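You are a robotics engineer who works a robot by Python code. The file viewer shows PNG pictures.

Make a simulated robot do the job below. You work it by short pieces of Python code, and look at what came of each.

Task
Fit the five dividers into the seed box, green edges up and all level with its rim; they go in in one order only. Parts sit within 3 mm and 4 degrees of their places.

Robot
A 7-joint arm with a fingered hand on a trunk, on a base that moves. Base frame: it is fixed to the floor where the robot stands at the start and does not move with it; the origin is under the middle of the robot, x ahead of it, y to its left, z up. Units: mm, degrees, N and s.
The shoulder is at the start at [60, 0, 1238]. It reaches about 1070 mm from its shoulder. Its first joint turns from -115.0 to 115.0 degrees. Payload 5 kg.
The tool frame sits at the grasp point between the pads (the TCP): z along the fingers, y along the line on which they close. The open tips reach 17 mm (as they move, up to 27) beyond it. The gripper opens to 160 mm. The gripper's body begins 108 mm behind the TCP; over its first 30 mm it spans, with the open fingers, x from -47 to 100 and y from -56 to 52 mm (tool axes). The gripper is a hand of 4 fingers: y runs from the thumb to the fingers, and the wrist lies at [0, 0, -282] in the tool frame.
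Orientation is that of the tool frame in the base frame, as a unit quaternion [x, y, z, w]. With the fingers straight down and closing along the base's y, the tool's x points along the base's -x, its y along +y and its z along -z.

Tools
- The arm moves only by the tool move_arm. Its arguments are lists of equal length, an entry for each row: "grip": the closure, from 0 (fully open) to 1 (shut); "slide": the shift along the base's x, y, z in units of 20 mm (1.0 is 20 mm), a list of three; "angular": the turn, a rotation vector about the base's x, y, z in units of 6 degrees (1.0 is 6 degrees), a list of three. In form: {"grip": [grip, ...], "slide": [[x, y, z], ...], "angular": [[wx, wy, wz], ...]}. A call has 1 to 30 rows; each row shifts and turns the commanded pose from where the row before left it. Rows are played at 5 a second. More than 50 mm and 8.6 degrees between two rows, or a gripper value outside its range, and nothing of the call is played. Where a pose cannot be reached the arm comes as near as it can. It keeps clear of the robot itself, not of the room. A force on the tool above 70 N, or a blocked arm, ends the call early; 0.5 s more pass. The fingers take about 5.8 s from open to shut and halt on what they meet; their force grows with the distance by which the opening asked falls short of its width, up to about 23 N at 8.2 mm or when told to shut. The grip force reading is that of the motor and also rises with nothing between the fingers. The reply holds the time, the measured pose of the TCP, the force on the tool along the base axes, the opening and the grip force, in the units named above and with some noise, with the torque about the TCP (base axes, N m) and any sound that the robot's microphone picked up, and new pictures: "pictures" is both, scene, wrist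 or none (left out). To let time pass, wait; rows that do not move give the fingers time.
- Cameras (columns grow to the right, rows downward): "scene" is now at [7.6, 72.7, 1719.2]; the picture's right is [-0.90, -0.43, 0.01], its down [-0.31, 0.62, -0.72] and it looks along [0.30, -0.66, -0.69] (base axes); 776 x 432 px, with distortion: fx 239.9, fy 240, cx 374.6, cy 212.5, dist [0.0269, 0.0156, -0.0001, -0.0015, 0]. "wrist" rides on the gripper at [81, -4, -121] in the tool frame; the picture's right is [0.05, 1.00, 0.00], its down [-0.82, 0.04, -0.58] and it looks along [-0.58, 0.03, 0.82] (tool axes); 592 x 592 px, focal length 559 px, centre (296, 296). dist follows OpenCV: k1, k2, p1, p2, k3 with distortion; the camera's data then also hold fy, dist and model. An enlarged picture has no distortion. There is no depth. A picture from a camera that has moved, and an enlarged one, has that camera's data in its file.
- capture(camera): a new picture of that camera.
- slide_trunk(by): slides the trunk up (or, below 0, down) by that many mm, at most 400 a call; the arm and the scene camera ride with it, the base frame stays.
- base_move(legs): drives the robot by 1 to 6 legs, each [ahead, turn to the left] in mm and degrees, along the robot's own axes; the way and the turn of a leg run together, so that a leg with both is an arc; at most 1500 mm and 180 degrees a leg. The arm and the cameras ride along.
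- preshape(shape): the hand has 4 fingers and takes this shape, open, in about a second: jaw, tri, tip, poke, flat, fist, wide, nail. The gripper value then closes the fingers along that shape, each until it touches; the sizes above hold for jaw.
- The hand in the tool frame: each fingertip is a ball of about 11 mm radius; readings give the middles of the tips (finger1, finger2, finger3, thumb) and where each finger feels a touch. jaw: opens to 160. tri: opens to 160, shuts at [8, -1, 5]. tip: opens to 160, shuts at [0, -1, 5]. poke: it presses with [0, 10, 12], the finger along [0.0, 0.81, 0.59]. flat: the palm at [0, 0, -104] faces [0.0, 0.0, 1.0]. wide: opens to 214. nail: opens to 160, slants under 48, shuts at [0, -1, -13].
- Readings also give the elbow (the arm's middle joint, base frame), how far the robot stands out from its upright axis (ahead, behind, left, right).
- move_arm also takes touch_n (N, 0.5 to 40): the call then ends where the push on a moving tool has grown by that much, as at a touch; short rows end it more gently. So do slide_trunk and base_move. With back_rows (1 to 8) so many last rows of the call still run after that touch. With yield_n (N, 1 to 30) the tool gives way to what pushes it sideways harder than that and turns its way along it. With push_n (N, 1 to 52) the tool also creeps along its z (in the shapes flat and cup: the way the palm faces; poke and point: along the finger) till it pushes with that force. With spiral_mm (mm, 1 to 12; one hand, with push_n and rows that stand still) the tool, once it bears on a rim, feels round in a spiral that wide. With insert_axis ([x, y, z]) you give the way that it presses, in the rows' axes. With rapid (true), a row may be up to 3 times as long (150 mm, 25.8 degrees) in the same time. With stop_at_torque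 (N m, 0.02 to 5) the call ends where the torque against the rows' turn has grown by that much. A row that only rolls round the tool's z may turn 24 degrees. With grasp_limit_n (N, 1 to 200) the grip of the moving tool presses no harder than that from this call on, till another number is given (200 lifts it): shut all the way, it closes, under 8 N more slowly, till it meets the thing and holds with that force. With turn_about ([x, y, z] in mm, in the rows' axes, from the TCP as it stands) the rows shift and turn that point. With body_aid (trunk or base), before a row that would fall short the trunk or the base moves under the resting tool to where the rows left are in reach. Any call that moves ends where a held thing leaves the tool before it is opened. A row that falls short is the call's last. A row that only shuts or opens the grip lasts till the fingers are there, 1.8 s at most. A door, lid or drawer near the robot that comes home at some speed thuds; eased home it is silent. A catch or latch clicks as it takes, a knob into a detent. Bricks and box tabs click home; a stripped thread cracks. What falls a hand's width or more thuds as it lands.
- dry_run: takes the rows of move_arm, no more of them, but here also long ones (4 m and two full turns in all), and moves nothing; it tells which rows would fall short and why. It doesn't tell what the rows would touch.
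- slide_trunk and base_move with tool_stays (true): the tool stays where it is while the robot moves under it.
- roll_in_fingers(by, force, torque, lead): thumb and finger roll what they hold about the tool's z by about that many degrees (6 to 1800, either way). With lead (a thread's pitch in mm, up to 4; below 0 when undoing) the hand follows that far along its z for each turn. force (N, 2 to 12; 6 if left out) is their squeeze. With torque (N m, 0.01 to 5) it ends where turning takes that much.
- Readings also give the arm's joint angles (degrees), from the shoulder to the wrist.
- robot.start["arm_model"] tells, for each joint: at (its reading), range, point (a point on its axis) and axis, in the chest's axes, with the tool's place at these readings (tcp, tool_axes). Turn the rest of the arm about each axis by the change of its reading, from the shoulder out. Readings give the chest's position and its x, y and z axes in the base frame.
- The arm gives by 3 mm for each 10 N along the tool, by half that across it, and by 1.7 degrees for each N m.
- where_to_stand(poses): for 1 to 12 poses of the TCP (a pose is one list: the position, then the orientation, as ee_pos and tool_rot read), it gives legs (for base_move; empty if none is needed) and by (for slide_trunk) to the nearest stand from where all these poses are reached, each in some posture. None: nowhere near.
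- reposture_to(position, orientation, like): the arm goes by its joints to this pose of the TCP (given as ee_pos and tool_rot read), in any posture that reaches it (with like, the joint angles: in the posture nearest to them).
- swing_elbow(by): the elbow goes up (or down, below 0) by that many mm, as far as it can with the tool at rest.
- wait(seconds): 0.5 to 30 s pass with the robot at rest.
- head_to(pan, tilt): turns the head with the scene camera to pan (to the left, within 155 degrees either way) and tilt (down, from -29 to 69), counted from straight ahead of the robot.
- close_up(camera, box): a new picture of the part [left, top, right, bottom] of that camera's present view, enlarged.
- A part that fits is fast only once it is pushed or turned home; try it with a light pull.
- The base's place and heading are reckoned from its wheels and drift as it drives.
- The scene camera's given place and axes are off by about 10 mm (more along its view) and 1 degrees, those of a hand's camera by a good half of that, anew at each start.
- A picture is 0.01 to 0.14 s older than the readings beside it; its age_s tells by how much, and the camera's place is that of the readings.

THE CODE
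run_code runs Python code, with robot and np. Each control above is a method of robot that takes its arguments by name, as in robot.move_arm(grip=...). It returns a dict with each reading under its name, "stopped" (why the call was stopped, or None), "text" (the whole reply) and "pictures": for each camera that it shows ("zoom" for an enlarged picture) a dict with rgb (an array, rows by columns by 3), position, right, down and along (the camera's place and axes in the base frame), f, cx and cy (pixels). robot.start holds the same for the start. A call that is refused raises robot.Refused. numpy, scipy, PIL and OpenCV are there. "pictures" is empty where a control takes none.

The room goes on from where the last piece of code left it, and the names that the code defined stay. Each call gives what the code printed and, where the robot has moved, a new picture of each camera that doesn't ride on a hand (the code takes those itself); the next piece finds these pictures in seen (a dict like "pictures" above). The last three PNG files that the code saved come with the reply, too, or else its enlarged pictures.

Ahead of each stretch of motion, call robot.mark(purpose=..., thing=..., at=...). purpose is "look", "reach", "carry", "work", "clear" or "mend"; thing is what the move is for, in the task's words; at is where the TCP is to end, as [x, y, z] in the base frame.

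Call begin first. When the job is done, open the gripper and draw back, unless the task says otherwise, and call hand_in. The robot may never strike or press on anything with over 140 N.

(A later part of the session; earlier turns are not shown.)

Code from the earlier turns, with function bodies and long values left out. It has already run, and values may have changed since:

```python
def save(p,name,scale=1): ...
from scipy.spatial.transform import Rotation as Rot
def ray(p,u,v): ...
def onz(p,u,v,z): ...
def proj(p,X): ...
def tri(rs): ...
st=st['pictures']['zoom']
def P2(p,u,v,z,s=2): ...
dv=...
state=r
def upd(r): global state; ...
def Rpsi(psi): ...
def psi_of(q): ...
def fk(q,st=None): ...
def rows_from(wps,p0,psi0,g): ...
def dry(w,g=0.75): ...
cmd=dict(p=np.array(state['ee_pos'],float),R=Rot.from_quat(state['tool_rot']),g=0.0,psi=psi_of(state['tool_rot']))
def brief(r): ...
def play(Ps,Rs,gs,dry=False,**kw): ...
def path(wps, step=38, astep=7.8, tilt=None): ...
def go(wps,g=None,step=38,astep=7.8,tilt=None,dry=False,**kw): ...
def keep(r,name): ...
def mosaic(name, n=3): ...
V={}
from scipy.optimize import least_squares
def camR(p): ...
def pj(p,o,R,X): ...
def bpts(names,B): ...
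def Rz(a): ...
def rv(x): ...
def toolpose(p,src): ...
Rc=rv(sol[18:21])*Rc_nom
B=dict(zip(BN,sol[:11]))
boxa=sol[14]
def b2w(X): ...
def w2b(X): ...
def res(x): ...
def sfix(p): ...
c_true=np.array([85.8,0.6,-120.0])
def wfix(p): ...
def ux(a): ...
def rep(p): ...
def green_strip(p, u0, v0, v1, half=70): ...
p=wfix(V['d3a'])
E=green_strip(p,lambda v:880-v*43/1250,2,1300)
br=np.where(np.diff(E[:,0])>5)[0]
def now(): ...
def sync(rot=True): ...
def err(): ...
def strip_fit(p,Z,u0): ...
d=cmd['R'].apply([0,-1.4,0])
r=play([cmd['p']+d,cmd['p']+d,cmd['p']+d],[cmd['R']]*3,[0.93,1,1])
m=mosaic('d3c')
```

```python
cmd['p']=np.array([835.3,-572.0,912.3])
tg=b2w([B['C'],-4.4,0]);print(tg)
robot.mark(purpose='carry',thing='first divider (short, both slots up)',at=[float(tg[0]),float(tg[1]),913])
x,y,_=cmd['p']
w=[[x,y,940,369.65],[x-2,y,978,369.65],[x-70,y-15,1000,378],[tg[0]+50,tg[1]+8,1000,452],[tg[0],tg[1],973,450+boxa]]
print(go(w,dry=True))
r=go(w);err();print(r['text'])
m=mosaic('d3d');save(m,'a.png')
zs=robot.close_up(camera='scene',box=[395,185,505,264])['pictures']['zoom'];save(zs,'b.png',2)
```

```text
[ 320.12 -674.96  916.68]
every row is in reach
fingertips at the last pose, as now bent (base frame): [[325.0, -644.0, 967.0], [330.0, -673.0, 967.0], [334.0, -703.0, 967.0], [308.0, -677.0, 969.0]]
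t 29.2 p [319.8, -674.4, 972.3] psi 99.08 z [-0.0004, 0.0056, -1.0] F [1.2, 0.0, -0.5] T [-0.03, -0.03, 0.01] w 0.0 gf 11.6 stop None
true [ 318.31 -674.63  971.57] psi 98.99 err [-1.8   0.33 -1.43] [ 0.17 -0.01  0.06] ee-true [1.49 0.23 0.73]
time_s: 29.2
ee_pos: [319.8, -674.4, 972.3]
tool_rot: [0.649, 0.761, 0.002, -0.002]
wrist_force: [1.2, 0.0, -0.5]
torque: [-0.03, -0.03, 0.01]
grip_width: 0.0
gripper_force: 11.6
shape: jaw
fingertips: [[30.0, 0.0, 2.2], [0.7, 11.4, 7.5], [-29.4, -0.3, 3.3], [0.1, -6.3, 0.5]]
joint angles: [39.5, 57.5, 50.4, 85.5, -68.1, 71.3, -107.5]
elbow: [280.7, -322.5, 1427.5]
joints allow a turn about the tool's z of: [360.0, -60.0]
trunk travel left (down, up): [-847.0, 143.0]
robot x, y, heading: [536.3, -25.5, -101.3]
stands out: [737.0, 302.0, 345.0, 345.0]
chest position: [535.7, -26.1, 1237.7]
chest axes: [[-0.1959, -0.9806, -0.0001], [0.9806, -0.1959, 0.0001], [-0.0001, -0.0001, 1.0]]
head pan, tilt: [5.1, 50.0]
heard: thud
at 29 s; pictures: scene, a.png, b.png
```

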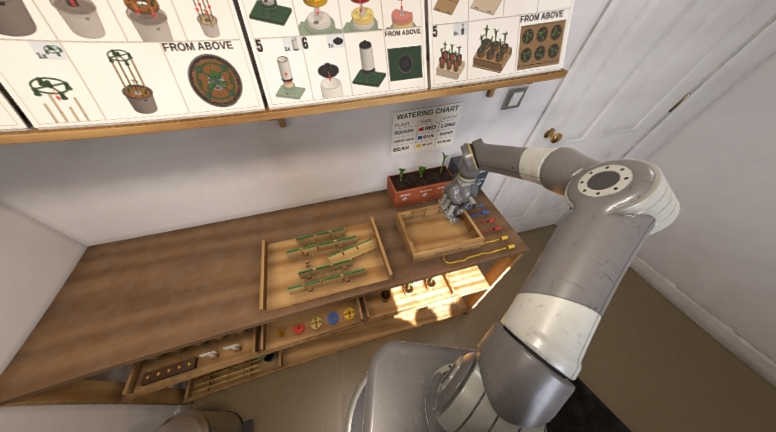

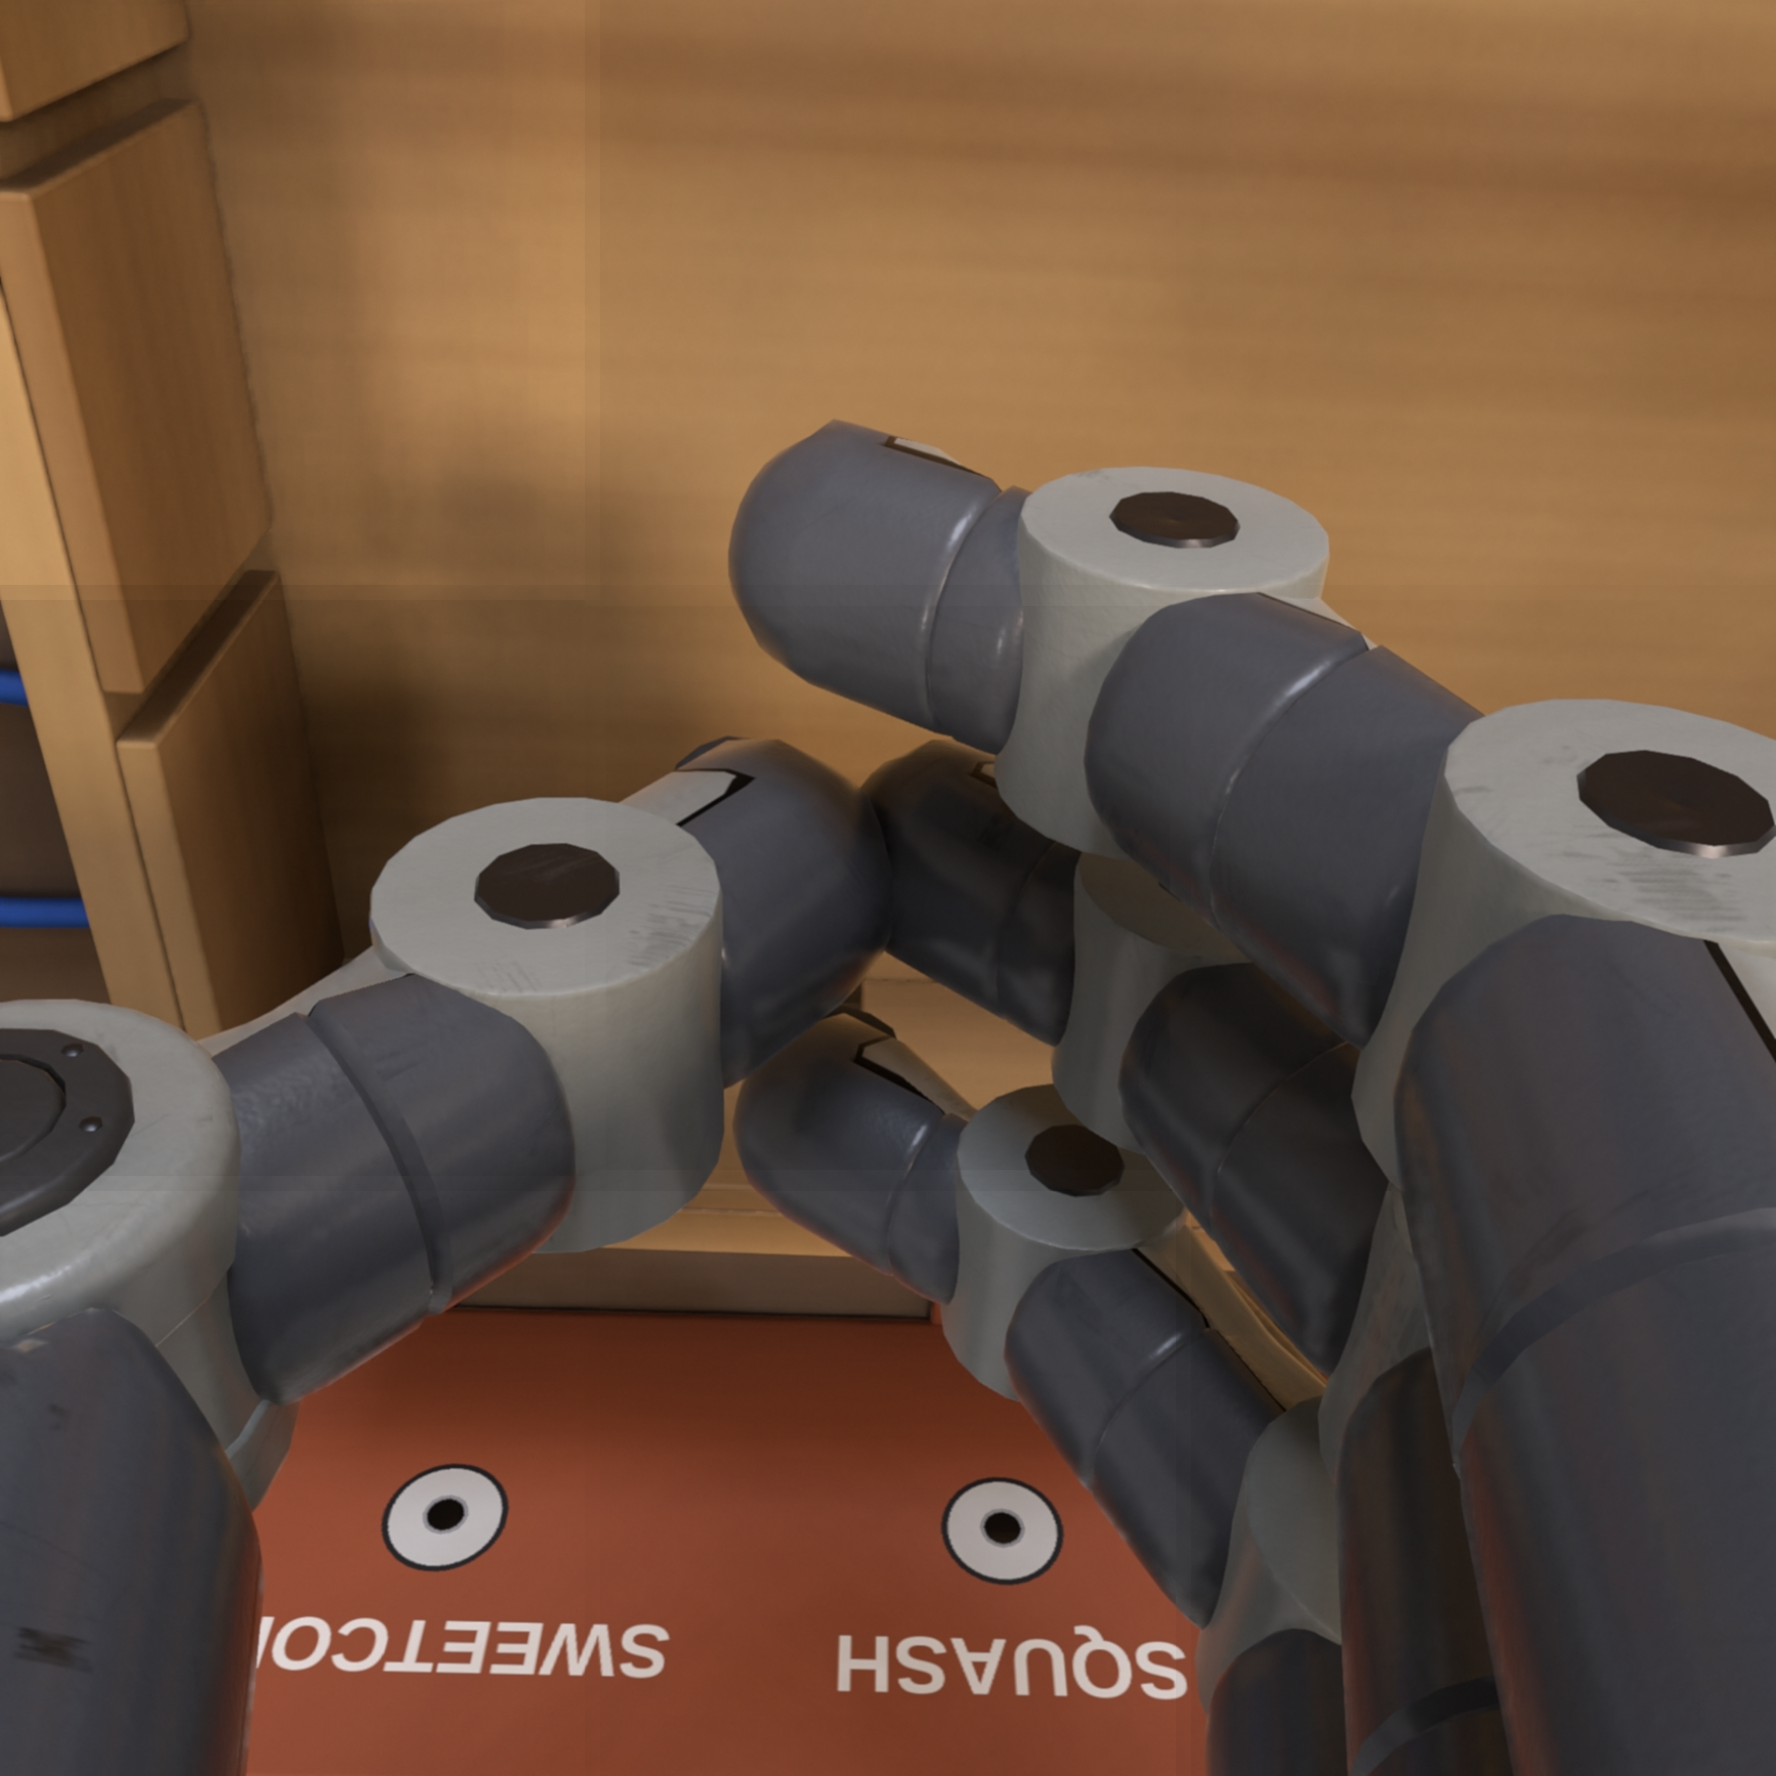

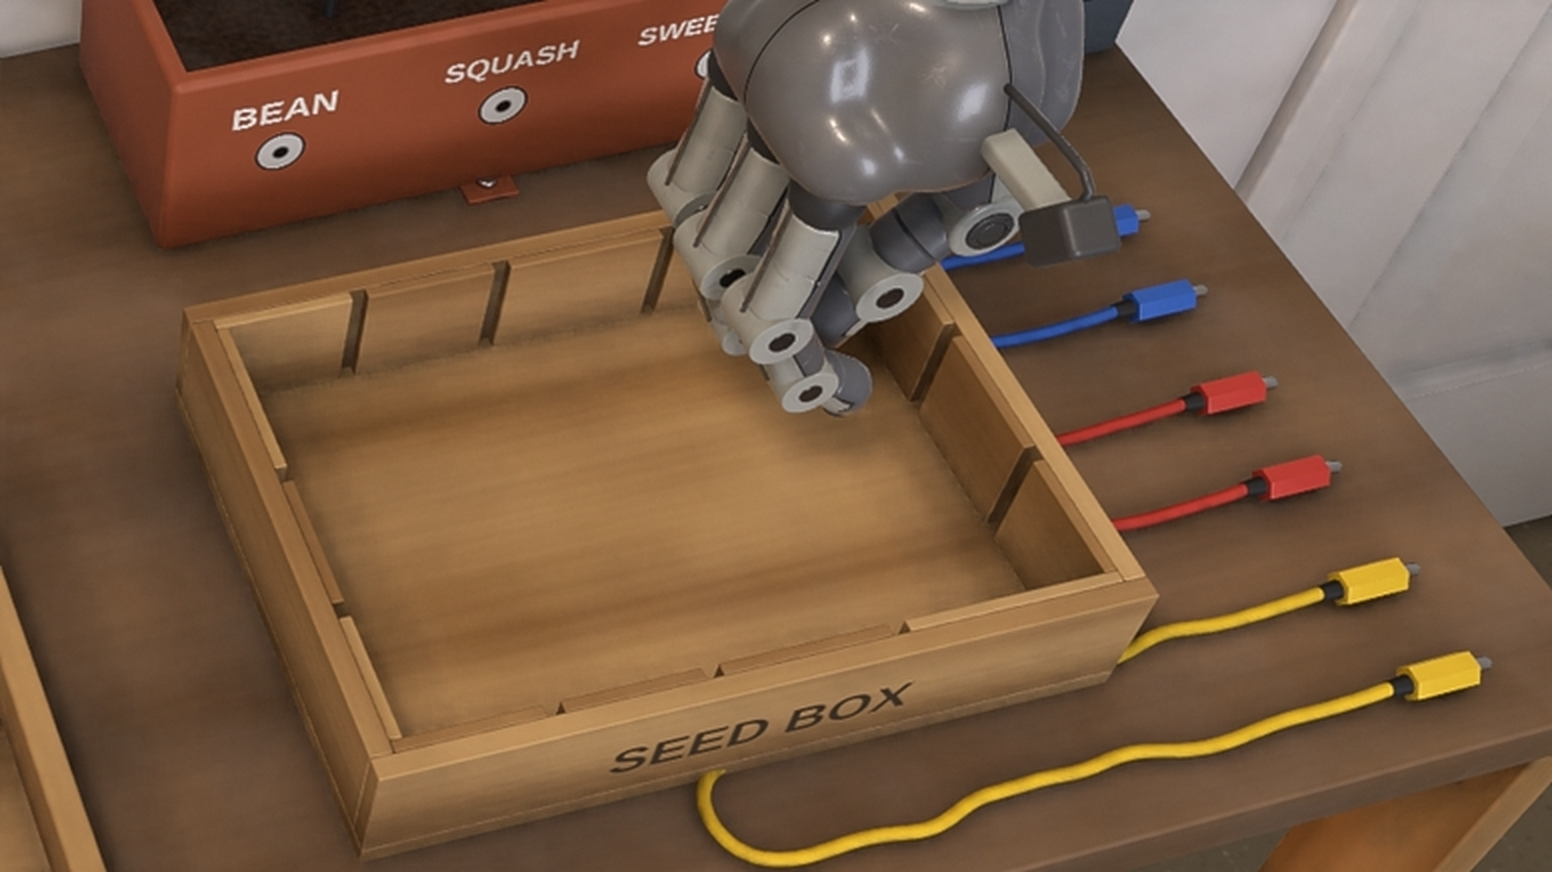

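```python
sd1=robot.close_up(camera='scene',box=[280,222,396,298])['pictures']['zoom'];save(sd1,'a.png',2)
sd2=robot.close_up(camera='scene',box=[320,232,384,268])['pictures']['zoom'];save(sd2,'b.png',2)
```

```text
at 29 s; pictures: a.png, b.png
```

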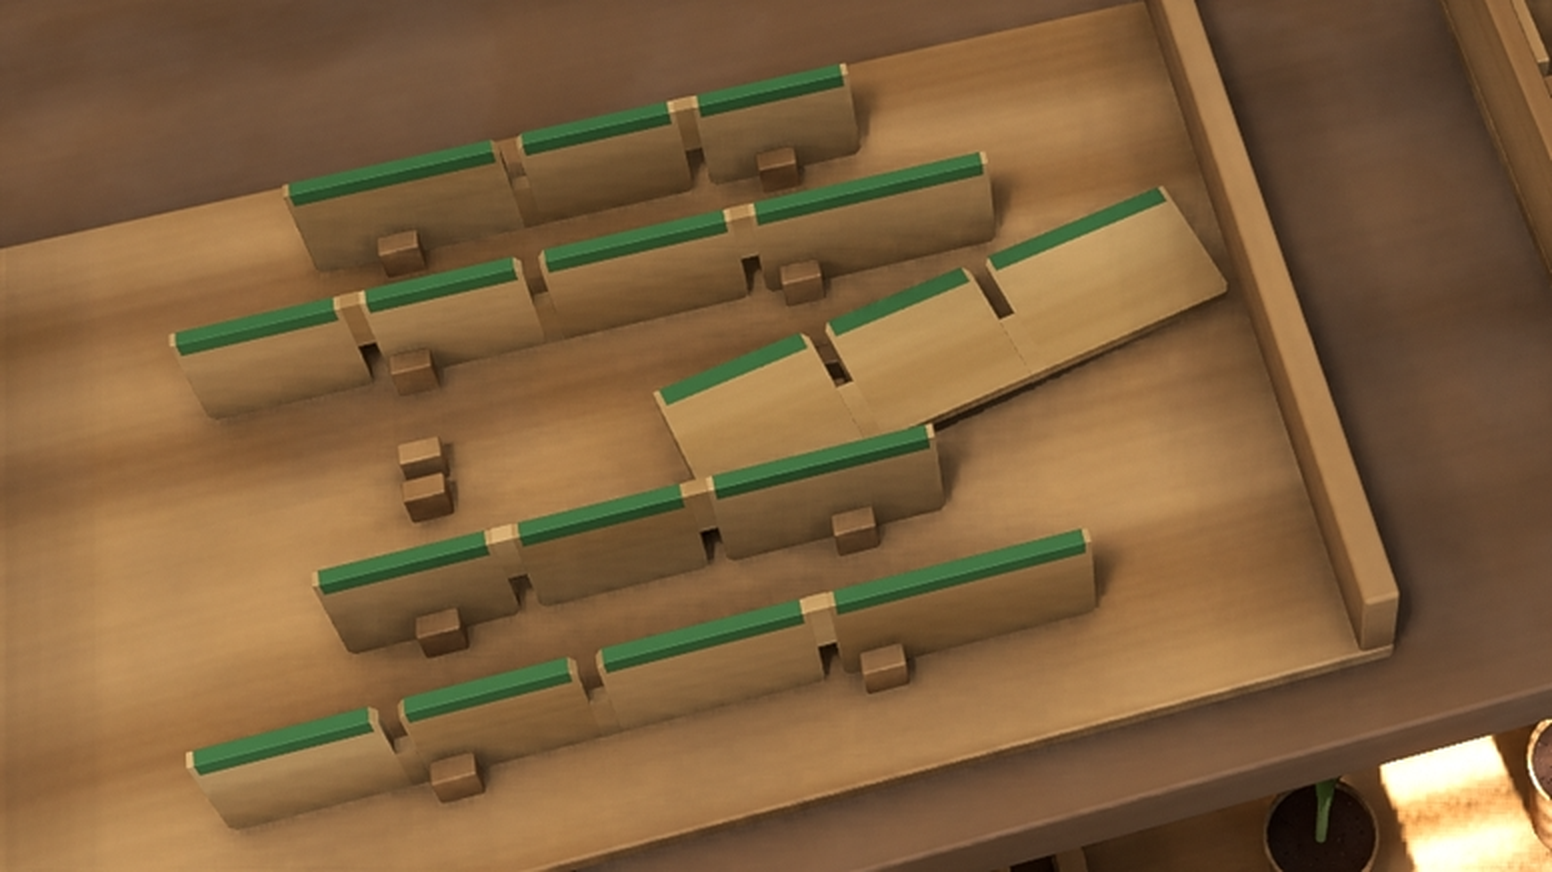

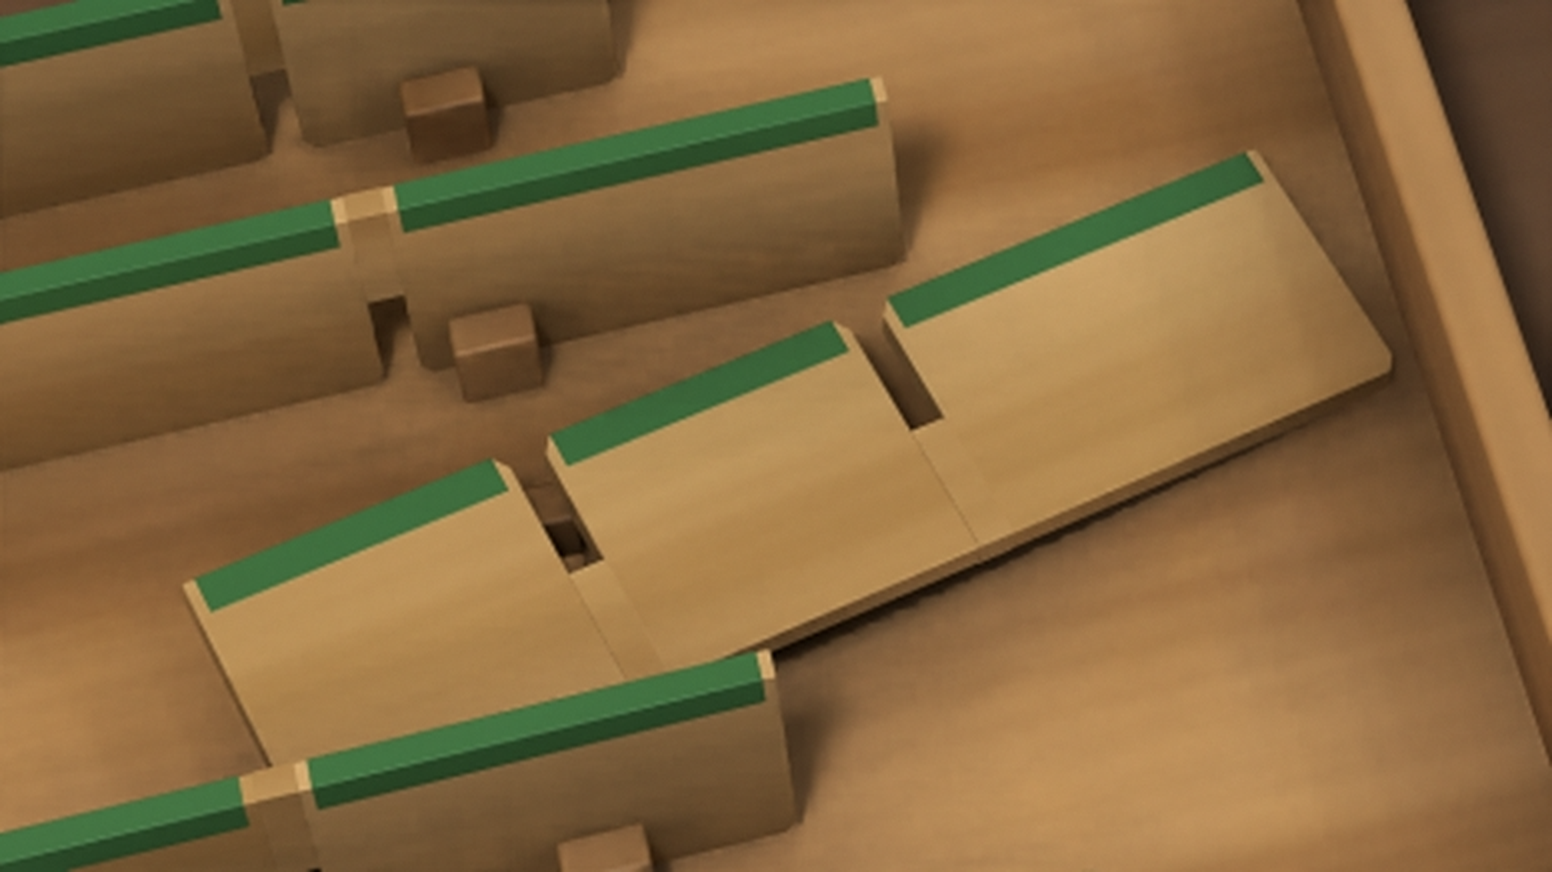

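```python
TA=9.6;T0=np.array([842.9,-574.2,866.2])  # tray frame by the scene camera
def w2t(X): return Rz(-TA).apply(np.array(X)-T0)
def t2w(X): return Rz(TA).apply(np.array(X,float))+T0
p1=sfix(sd1);p2=sfix(sd2)
for n,uv,z in [('D4 end',(986,157),915),('D2 end',(934,430),915),('D1 end',(1090,534),915),('D5 end',(847,68),915),('D4 l',(169,339),915),('D4 foot',(993,232),866.2),('D2 foot',(943,505),866.2),('D1 foot',(1096,607),866.2),('wall foot f',(1360,648),866.2),('wall foot f2',(1393,643),866.2),('wall foot b',(1150,12),866.2)]:
    print(n,w2t(P2(p1,*uv,z)))
for z in (895,900,905,910): print(z,w2t(P2(p1,1364,601,z)))
for z in (876,878,880,882): print('block',z,[w2t(P2(p1,*uv,z)) for uv in [(405,500),(448,492),(402,482),(398,445),(402,464)]])
print(w2t(P2(p1,411,521,866.2)),w2t(P2(p1,452,513,866.2)))
# plate: u along (to the short-segment end), v toward green, upper face
def model(H): return np.array([[99.4,0,0],[-99.4,0,0],[45.3,0,0],[34.9,0,0],[-16.9,0,0],[-27.3,0,0],[43.4,-H/2-.3,0],[36.8,-H/2-.3,0],[-18.8,-H/2-.3,0],[-25.4,-H/2-.3,0],[-18.8,-H,0],[-99.4,-H+1.8,0]])
uv=(np.array([(183,582),(1255,150),(494,458),(549,436),(833,320),(885,298),(569,573),(603,558),(911,431),(944,417),(979,545),(1391,353)])+.5)/2-.5
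def res(x): return (proj(p2,t2w(Rot.from_euler('xyz',x[3:6],degrees=True).apply(model(x[6])*[1,-1,1])+x[:3]))-uv).ravel()
s=least_squares(lambda x:np.r_[res(x),(x[6]-48.8)*3],[-110,-20,15,0,-5,8,48.8]);print(s.x,s.fun,np.sqrt(np.diag(np.linalg.inv(s.jac.T@s.jac)))*.5)
print(Rot.from_euler('xyz',s.x[3:6],degrees=True).apply(np.array([[99.4,0,0],[-99.4,0,0],[-99.4,48.8,0],[99.4,48.8,0],[0,24.4,0]]))+s.x[:3])
# finger joints in the tool frame
def toolray(u,v):
    d=Rc.apply([(u-888)/1678.2,(v-888)/1678.2,1]);return d
def atx(u,v,x):
    d=toolray(u,v);return c_true+d*(x-c_true[0])/d[0]
print('closed on plate: f1 dip',atx(1282,518,43.5),'pip',atx(1760,810,44),'thumb dip',atx(502,871,15),'thumb pip',atx(-40,1110,16))
```

```text
D4 end [-139.83  -49.88   48.8 ]
D2 end [-100.4    50.91   48.8 ]
D1 end [-140.93  100.41   48.8 ]
D5 end [ -99.61 -101.     48.8 ]
D4 l [140.83 -50.28  48.8 ]
D4 foot [-139.34  -50.15    0.  ]
D2 foot [-99.31  52.59   0.  ]
D1 foot [-140.76  102.4     0.  ]
wall foot f [-221.03  139.17    0.  ]
wall foot f2 [-232.02  140.35    0.  ]
wall foot b [-220.03 -132.74   -0.  ]
895 [-222.01  136.4    28.8 ]
900 [-221.11  138.6    33.8 ]
905 [-220.2   140.81   38.8 ]
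910 [-219.3   143.01   43.8 ]
block 876 [array([75.97,  8.14,  9.8 ]), array([61.66,  8.96,  9.8 ]), array([76.39,  1.08,  9.8 ]), array([ 76.55, -13.46,   9.8 ]), array([75.83, -5.79,  9.8 ])]
block 878 [array([75.62,  9.31, 11.8 ]), array([61.35, 10.12, 11.8 ]), array([76.04,  2.26, 11.8 ]), array([ 76.2 , -12.24,  11.8 ]), array([75.48, -4.59, 11.8 ])]
block 880 [array([75.27, 10.47, 13.8 ]), array([61.03, 11.28, 13.8 ]), array([75.69,  3.44, 13.8 ]), array([ 75.85, -11.03,  13.8 ]), array([75.13, -3.39, 13.8 ])]
block 882 [array([74.93, 11.64, 15.8 ]), array([60.72, 12.44, 15.8 ]), array([75.34,  4.62, 15.8 ]), array([75.5 , -9.82, 15.8 ]), array([74.78, -2.2 , 15.8 ])]
[76.37 10.92  0.  ] [62.63 11.58  0.  ]
[-107.64  -21.29   22.33   -2.45   -7.37   15.2    48.84] [-0.28  1.15 -0.12 -0.49 -0.7   0.2   0.79 -0.57 -0.67  0.38  0.81  0.23 -0.32 -0.22  1.23 -0.46 -0.68 -0.42  0.4  -0.75 -0.66 -0.58  0.2   1.53  0.12] [0.09 0.85 1.38 0.4  0.27 0.16 0.16]
[[ -12.5     4.55   35.07]
 [-202.77  -47.13    9.59]
 [-215.29   -0.01    7.52]
 [ -25.02   51.67   33.01]
 [-113.9     2.27   21.3 ]]
closed on plate: f1 dip [ 43.5   28.34 -15.59] pip [ 44.    45.03 -50.77] thumb dip [ 15.   -24.4  -19.18] thumb pip [ 16.   -50.55 -47.28]
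at 29 s; pictures: none, as the robot has not moved
```

```python
T0s=T0.copy();T0=np.array([838.0,-571.9,866.2]);TA=9.63
h=t2w([-159,-11,0]);print(h)
x,y,_=cmd['p']
w=[[x+60,y+12,985,472],[h[0]-30,h[1]-5,975,548],[h[0],h[1],948,555.6]]
print(go(w,g=0.57,dry=True))
robot.mark(purpose='mend',thing='fallen divider',at=[float(h[0]),float(h[1]),884])
r=go(w,g=0.57,grasp_limit_n=6);err();print(r['text'])
m=mosaic('f1');save(m,'a.png')
zs=robot.close_up(camera='scene',box=[300,205,420,290])['pictures']['zoom'];save(zs,'b.png',2)
```

```text
[ 683.08 -609.34  866.2 ]
every row is in reach
fingertips at the last pose, as now bent (base frame): [[654.0, -617.0, 945.0], [680.0, -599.0, 941.0], [712.0, -601.0, 945.0], [685.0, -615.0, 948.0]]
t 32.5 p [682.5, -610.3, 949.8] psi -164.26 z [-0.0076, -0.0031, -1.0] F [0.1, 0.2, 0.2] T [-0.02, -0.01, 0.03] w 69.2 gf 0.1 stop None
true [ 681.28 -611.07  950.66] psi -164.37 err [-1.8  -1.72  2.66] [-0.16  0.35  0.03] ee-true [ 1.22  0.77 -0.86]
time_s: 32.5
ee_pos: [682.5, -610.3, 949.8]
tool_rot: [-0.137, 0.991, -0.001, -0.004]
wrist_force: [0.1, 0.2, 0.2]
torque: [-0.02, -0.01, 0.03]
grip_width: 69.2
gripper_force: 0.1
shape: jaw
fingertips: [[30.3, 45.5, 5.6], [-0.7, 45.5, 6.4], [-29.5, 44.9, 6.7], [-0.9, -46.0, 3.5]]
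joint angles: [15.2, 59.1, 61.0, 102.7, -80.9, 69.3, -154.8]
elbow: [401.6, -407.9, 1417.9]
joints allow a turn about the tool's z of: [360.0, -10.0]
trunk travel left (down, up): [-847.0, 143.0]
robot x, y, heading: [536.3, -25.5, -101.3]
stands out: [633.0, 302.0, 345.0, 345.0]
chest position: [536.3, -25.5, 1237.5]
chest axes: [[-0.196, -0.9806, 0.0002], [0.9806, -0.196, -0.0002], [0.0002, 0.0001, 1.0]]
head pan, tilt: [5.1, 50.0]
at 32 s; pictures: scene, a.png, b.png
```

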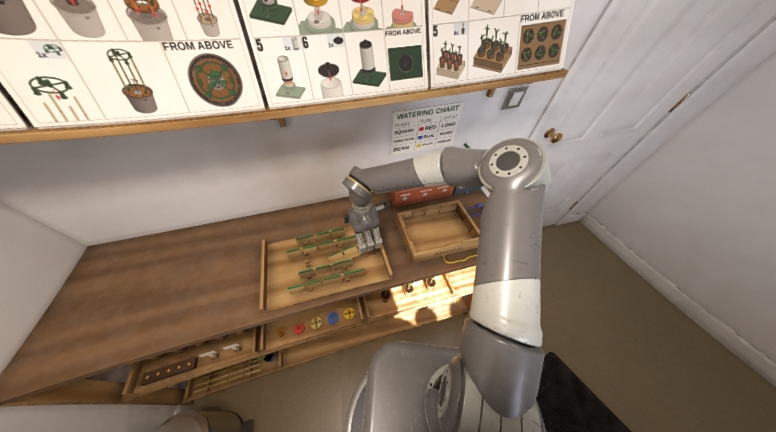

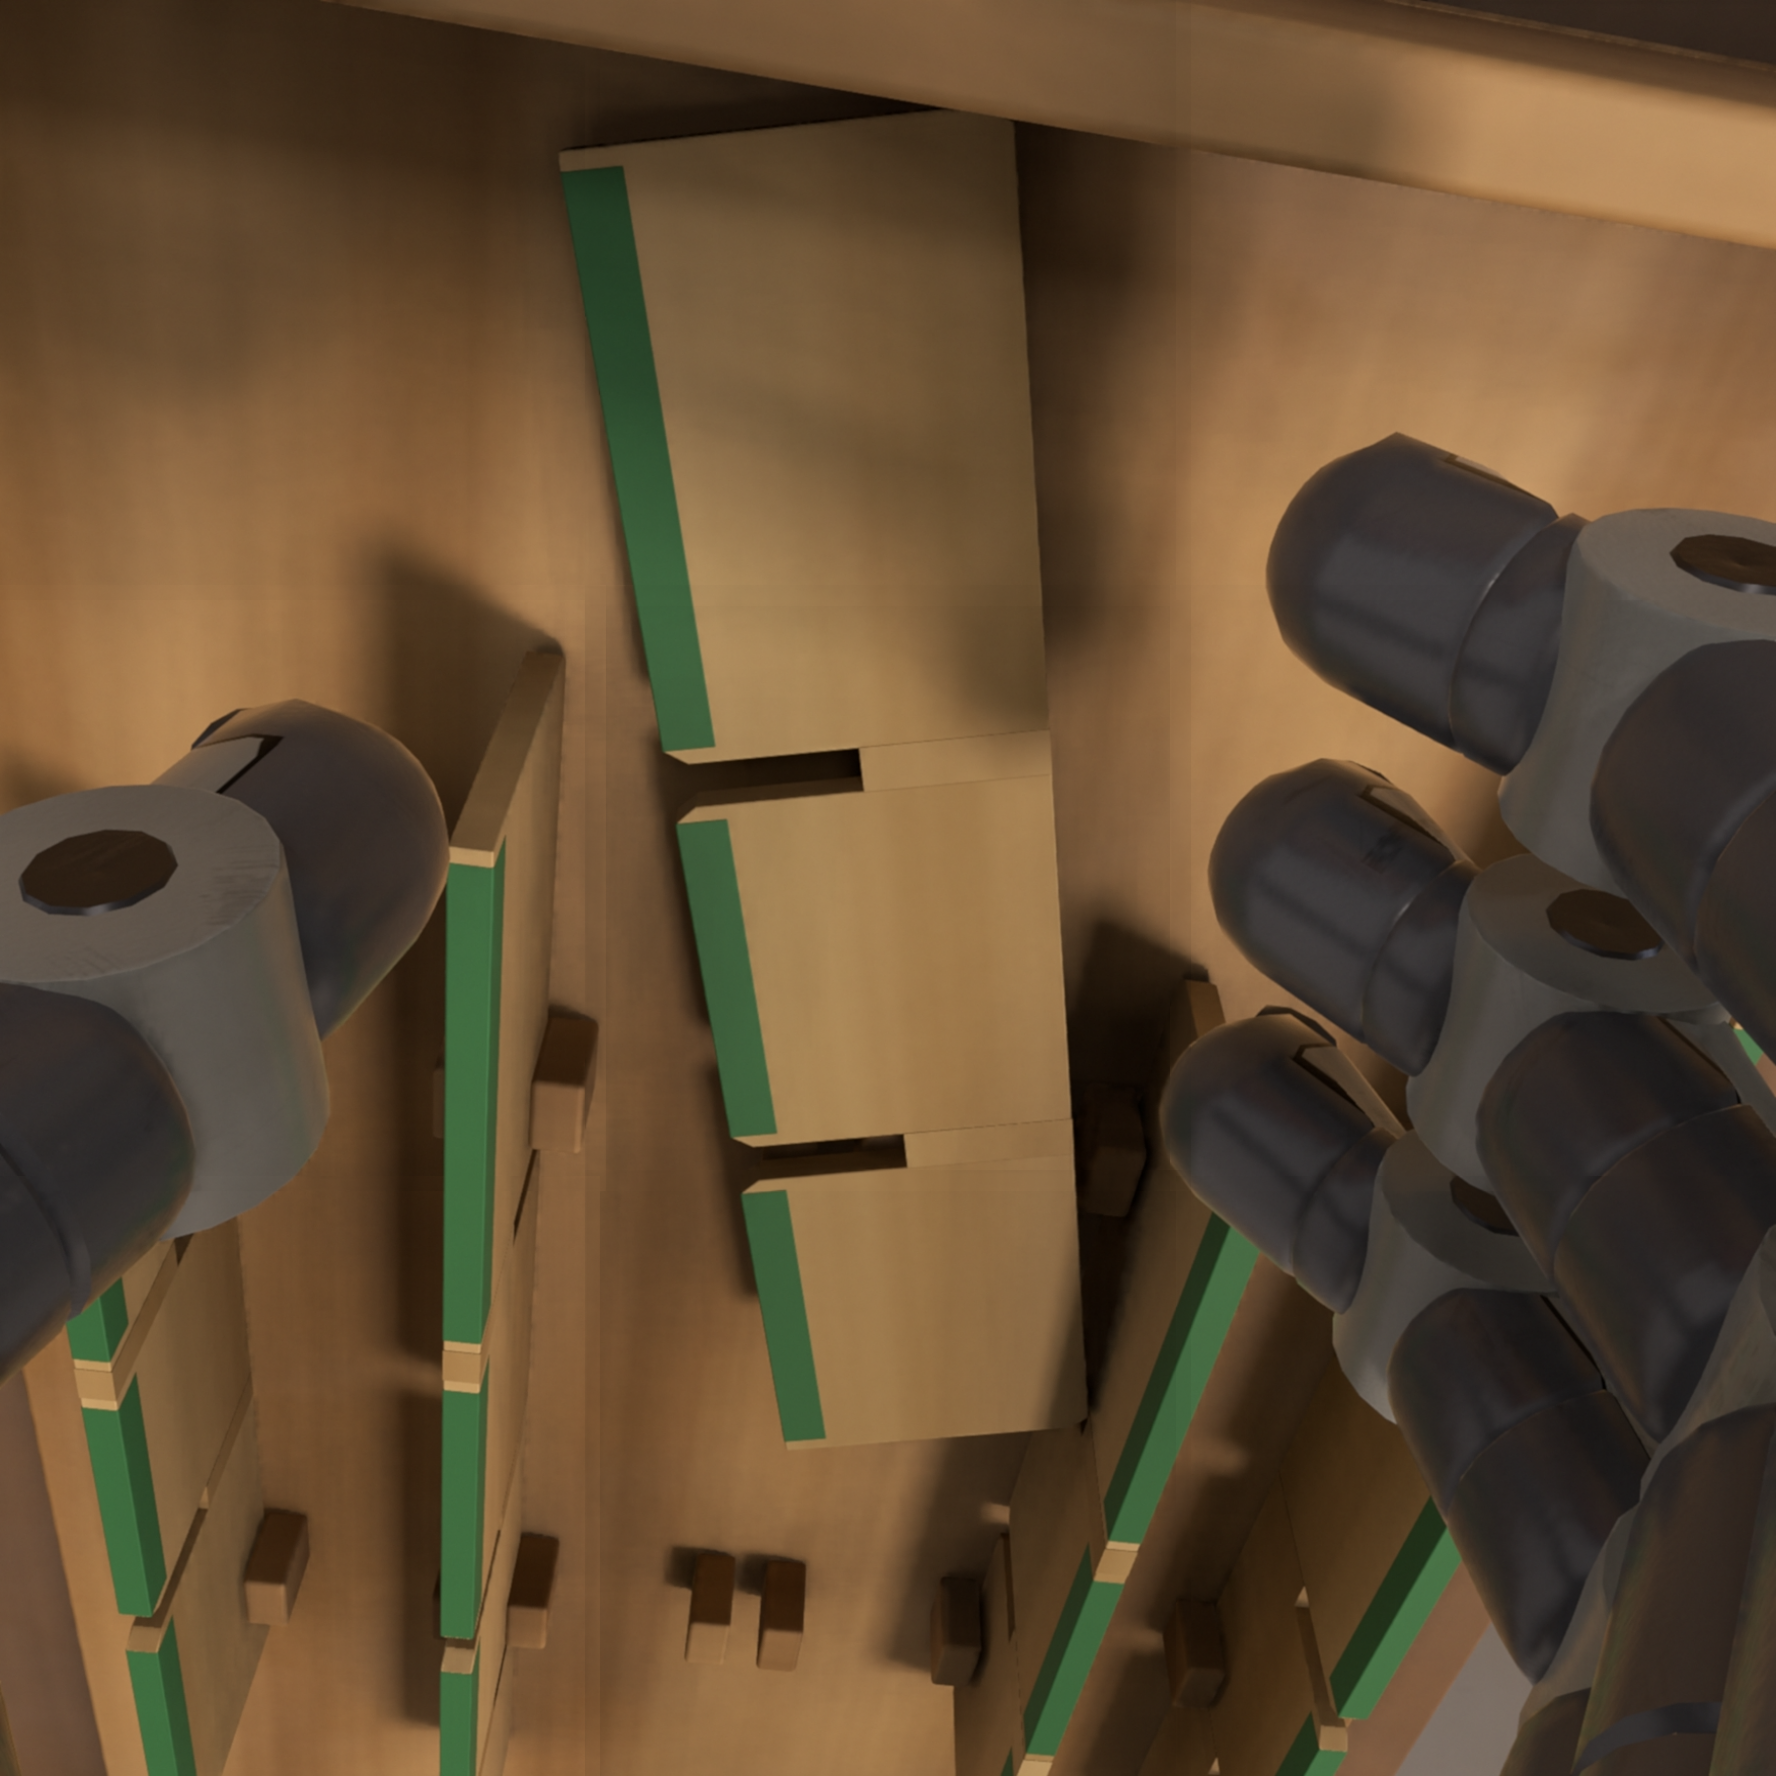

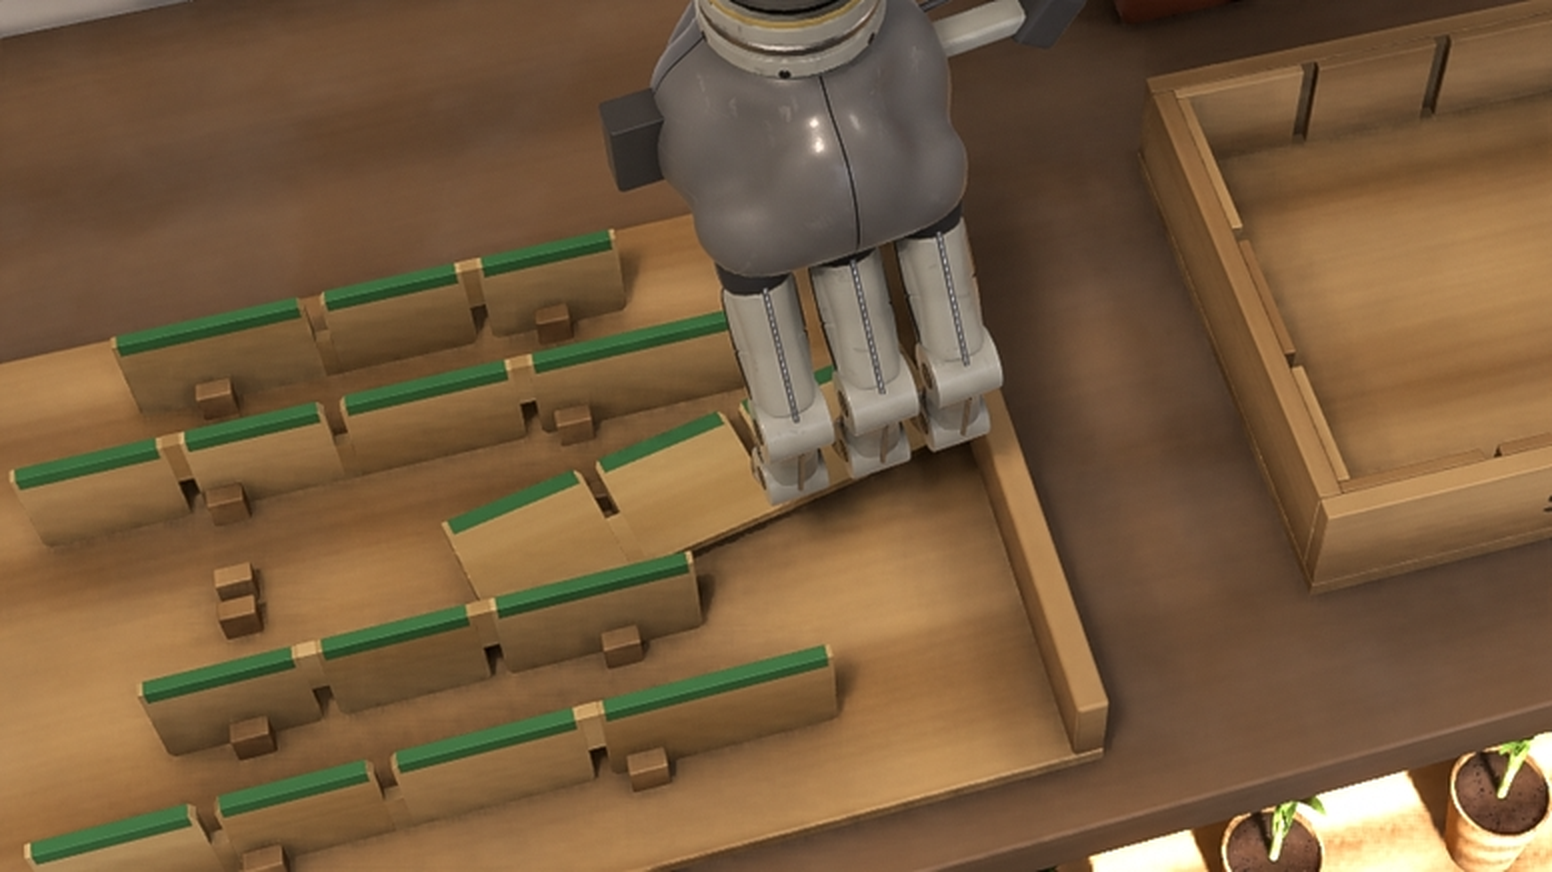

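```python
def tproj(X):
    Y=Rc.inv().apply(np.atleast_2d(X)-c_true);return 888+1678.2*Y[:,:2]/Y[:,2:]
def atz(u,v,z):
    d=toolray(u,v);return c_true+d*(z-c_true[2])/d[2]
def model2(H,Ln=99.4,sw=3.4): return np.array([[Ln,0,0],[-Ln,0,0],[45.4,0,0],[34.9,0,0],[-16.9,0,0],[-27.4,0,0],[40.14+sw,H,0],[40.14-sw,H,0],[-22.12+sw,H,0],[-22.12-sw,H,0],[40.14+sw,H/2+.3,0],[40.14-sw,H/2+.3,0],[-22.12+sw,H/2+.3,0],[-22.12-sw,H/2+.3,0]])
uvw=np.array([(787,1449),(559,152),(742,1194),(731,1137),(677,824),(663,751),(1073,1154),(1072,1119),(1052,774),(1049,730),(906,1167),(904,1133),(863,791),(859,748)])
pw=wfix(V['f1'])
def res(x): return (proj(pw,t2w(Rot.from_euler('xyz',x[3:6],degrees=True).apply(model2(*x[6:9]))+x[:3]))-uvw).ravel()
s=least_squares(res,[-110,-20,15,0,-5,8,48.8,99.4,3.4]);print(s.x,s.fun,np.sqrt(np.diag(np.linalg.inv(s.jac.T@s.jac)))*.7)
Rp=Rot.from_euler('xyz',s.x[3:6],degrees=True);Pp=s.x[:3]
cs=Rp.apply(np.array([[99.4,0,0],[-99.4,0,0],[-99.4,48.8,0],[99.4,48.8,0],[0,24.4,0],[-50,0,0],[-20,48.8,0],[-50,48.8,0],[-80,48.8,0]]))+Pp;print(cs)
print('in tool',pw['R'].inv().apply(t2w(cs)-pw['t']))
print('tcp',w2t(pw['t']),'D4 end',w2t(onz(pw,474,849,915)),w2t(onz(pw,546,653,868)),'wall',[w2t(onz(pw,*uv,903)) for uv in [(322,0),(1015,120),(1775,250)]])
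print('dip',atx(1735,562,43.5),atx(98,871,15))
print('block top',[w2t(onz(pw,u,v,z)) for z in (880,883) for u,v in [(710,1624),(780,1631)]],[w2t(onz(pw,u,v,866.2)) for u,v in [(714,1553),(785,1560)]])
```

```text
[-106.41  -26.38   18.86   -1.52   -6.2    14.49   50.02   99.23    3.14] [-0.55  0.27 -0.68  0.2  -0.61 -0.9   0.52 -0.03 -0.64 -0.66  0.66  0.14 -0.09 -0.61 -1.01  0.26 -0.4  -0.13  0.13 -0.11  1.57  0.54 -0.33  0.71  1.24  0.43
  0.22 -0.13] [0.24 0.04 0.35 0.17 0.12 0.04 0.11 0.15 0.04]
[[ -10.74   -1.65   29.6 ]
 [-202.08  -51.11    8.13]
 [-214.16   -3.84    6.84]
 [ -22.81   45.61   28.31]
 [-112.45   -2.75   18.22]
 [-154.54  -38.82   13.46]
 [-137.73   15.91   15.42]
 [-166.61    8.45   12.17]
 [-195.48    0.98    8.93]]
in tool [[-150.99   -4.98   53.85]
 [  44.33  -34.12   76.67]
 [  51.39   14.15   77.95]
 [-143.94   43.29   55.13]
 [ -49.8     4.59   65.9 ]
 [  -4.2   -26.88   71.  ]
 [ -26.63   25.79   68.84]
 [   2.85   21.39   72.28]
 [  32.32   16.99   75.72]]
tcp [-161.06  -12.4    84.46] D4 end [-136.53  -50.93   48.8 ] [-137.09  -50.97    1.8 ] wall [array([-217.78,  -68.05,   36.8 ]), array([-217.63,   -4.95,   36.8 ]), array([-217.6 ,   69.65,   36.8 ])]
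dip [ 43.5   57.06 -19.26] [ 15.   -52.75 -21.32]
block top [array([67.5 , -8.43, 13.8 ]), array([67.7 ,  5.64, 13.8 ]), array([62.59, -8.62, 16.8 ]), array([62.78,  5.23, 16.8 ])] [array([64.56, -9.15,  0.  ]), array([64.63,  5.53,  0.  ])]
at 32 s; pictures: none, as the robot has not moved
```

```python
x,y,z=cmd['p'];x-=0.3
r=go([[x,y,892,555.6]],step=20)
print(r.get('touch'))
if not r['stopped'] and not r.get('touch'):
    r=go([[x,y,880,555.6]],step=1.5,touch_n=2.0);print(r['text'])
m=mosaic('f2');save(m,'a.png',.66)
```

```text
t 33.7 p [683.6, -609.5, 892.4] psi -164.37 z [-0.0037, -0.0025, -1.0] F [-0.4, 0.5, -0.1] T [0.01, 0.02, 0.0] w 69.2 gf 0.0 stop None
None
t 35.4 p [683.9, -609.3, 887.5] psi -164.37 z [-0.004, -0.0005, -1.0] F [-0.2, 1.1, -0.1] T [0.01, -0.04, -0.01] w 69.2 gf 0.0 stop stopped in row 6: the force on the tool changed by as much as was asked; the commanded pose now lies on the row's line, as far along as the tool got
time_s: 35.4
ee_pos: [683.9, -609.3, 887.5]
tool_rot: [-0.136, 0.991, 0.0, -0.002]
wrist_force: [-0.2, 1.1, -0.1]
torque: [0.01, -0.04, -0.01]
grip_width: 69.2
gripper_force: 0.0
shape: jaw
fingertips: [[30.3, 45.5, 5.6], [-0.7, 45.5, 6.4], [-29.9, 45.1, 6.0], [-0.9, -46.0, 3.5]]
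touch: [-, -, [-35.8, 44.9, 19.1], -]
joint angles: [12.5, 64.1, 55.8, 102.0, -84.1, 63.7, -150.3]
elbow: [410.7, -424.8, 1385.6]
joints allow a turn about the tool's z of: [360.0, -20.0]
trunk travel left (down, up): [-846.0, 144.0]
robot x, y, heading: [536.3, -25.5, -101.3]
stands out: [632.0, 302.0, 345.0, 345.0]
chest position: [536.1, -25.8, 1237.5]
chest axes: [[-0.1959, -0.9806, -0.0001], [0.9806, -0.1959, -0.0001], [0.0001, -0.0001, 1.0]]
head pan, tilt: [5.1, 50.0]
stopped in row 6: the force on the tool changed by as much as was asked; the commanded pose now lies on the row's line, as far along as the tool got
at 35 s; pictures: scene, a.png
```

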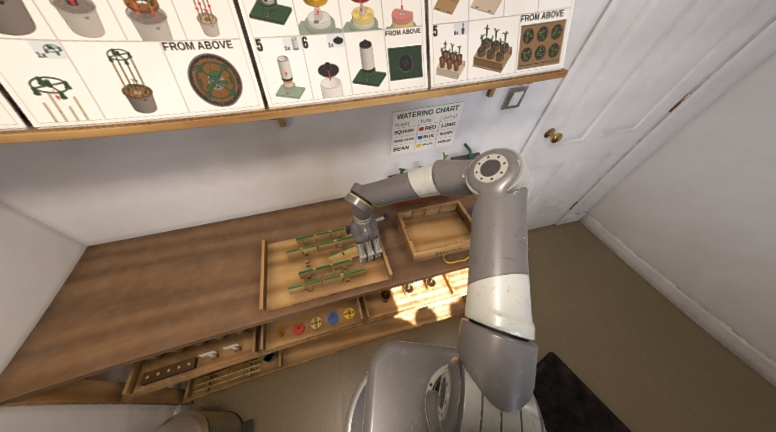

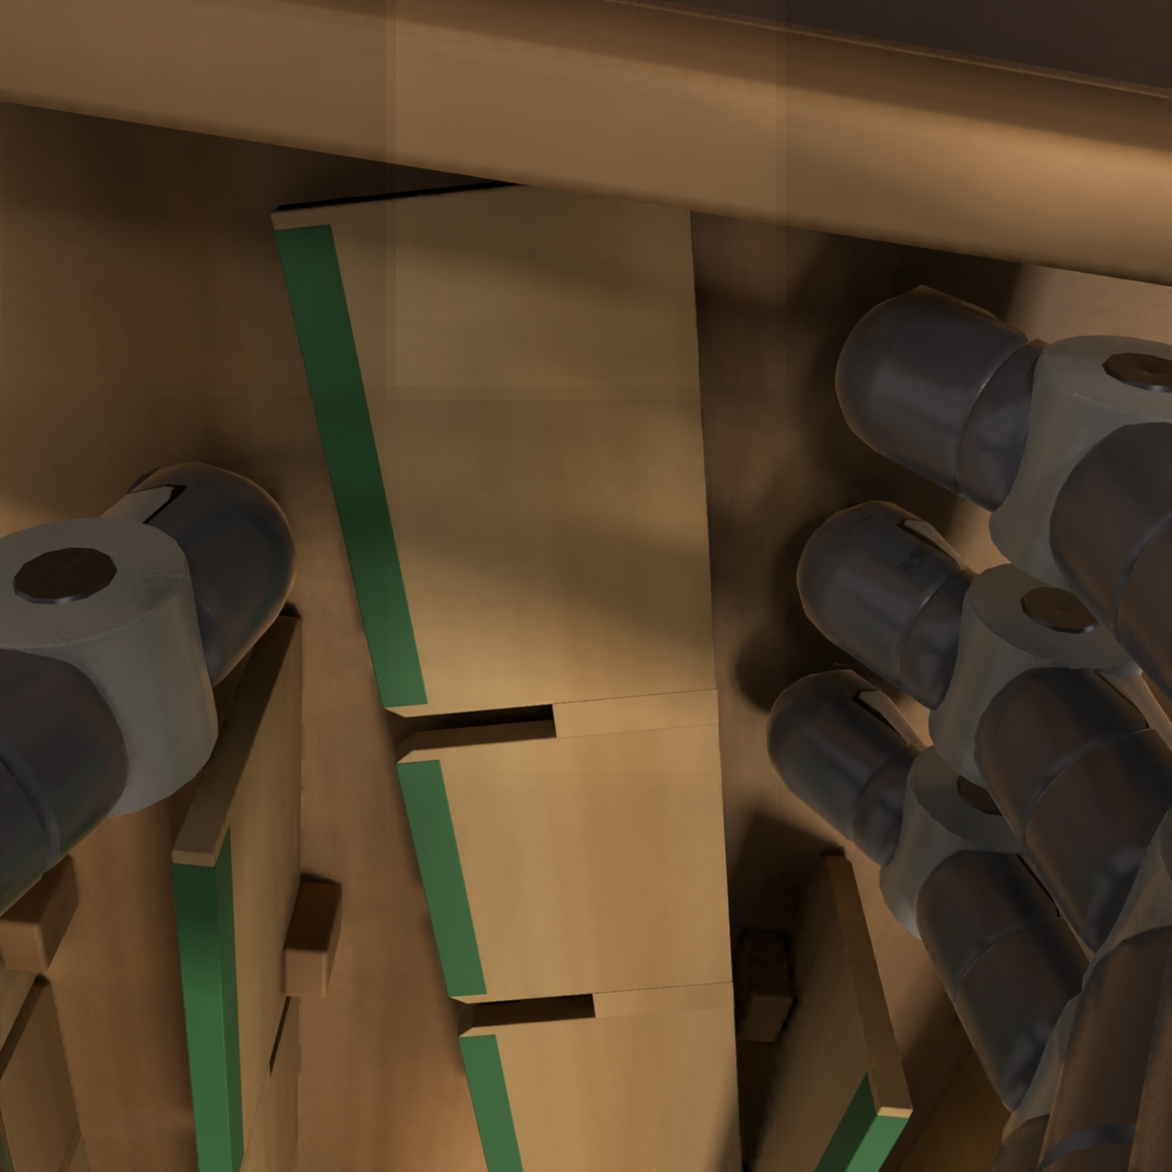

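```python
P=cmd['p']+[0,0,-0.8]
r=play([P,P,P],[cmd['R']]*3,[0.62,1,1],grasp_limit_n=6);print(r['text'])
m=mosaic('f3');save(m,'a.png')
```

```text
t 37.9 p [683.8, -609.3, 887.6] psi -164.26 z [-0.0057, -0.0028, -1.0] F [0.0, 0.3, 0.9] T [0.02, 0.02, 0.02] w 46.2 gf 6.1 stop None
time_s: 37.9
ee_pos: [683.8, -609.3, 887.6]
tool_rot: [-0.137, 0.991, -0.001, -0.003]
wrist_force: [0.0, 0.3, 0.9]
mean force: [-0.06, -0.06, 0.72]
torque: [0.02, 0.02, 0.02]
grip_width: 46.2
gripper_force: 6.1
shape: jaw
fingertips: [[29.5, 29.2, 6.2], [0.0, 33.5, 6.3], [-29.6, 35.8, 5.3], [-0.3, -35.6, 4.5]]
touch: [[29.5, 21.6, 12.2], [-1.7, 24.1, 8.1], [-31.0, 26.3, 5.9], [-0.4, -26.0, 9.3]]
joint angles: [12.5, 64.0, 55.8, 102.1, -84.2, 63.6, -150.2]
elbow: [408.9, -425.7, 1386.9]
joints allow a turn about the tool's z of: [360.0, -20.0]
trunk travel left (down, up): [-846.0, 144.0]
robot x, y, heading: [536.3, -25.5, -101.3]
stands out: [628.0, 302.0, 345.0, 345.0]
chest position: [536.1, -25.7, 1237.5]
chest axes: [[-0.1959, -0.9806, 0.0], [0.9806, -0.1959, -0.0001], [0.0001, 0.0, 1.0]]
head pan, tilt: [5.1, 50.0]
at 38 s; pictures: scene, a.png
```

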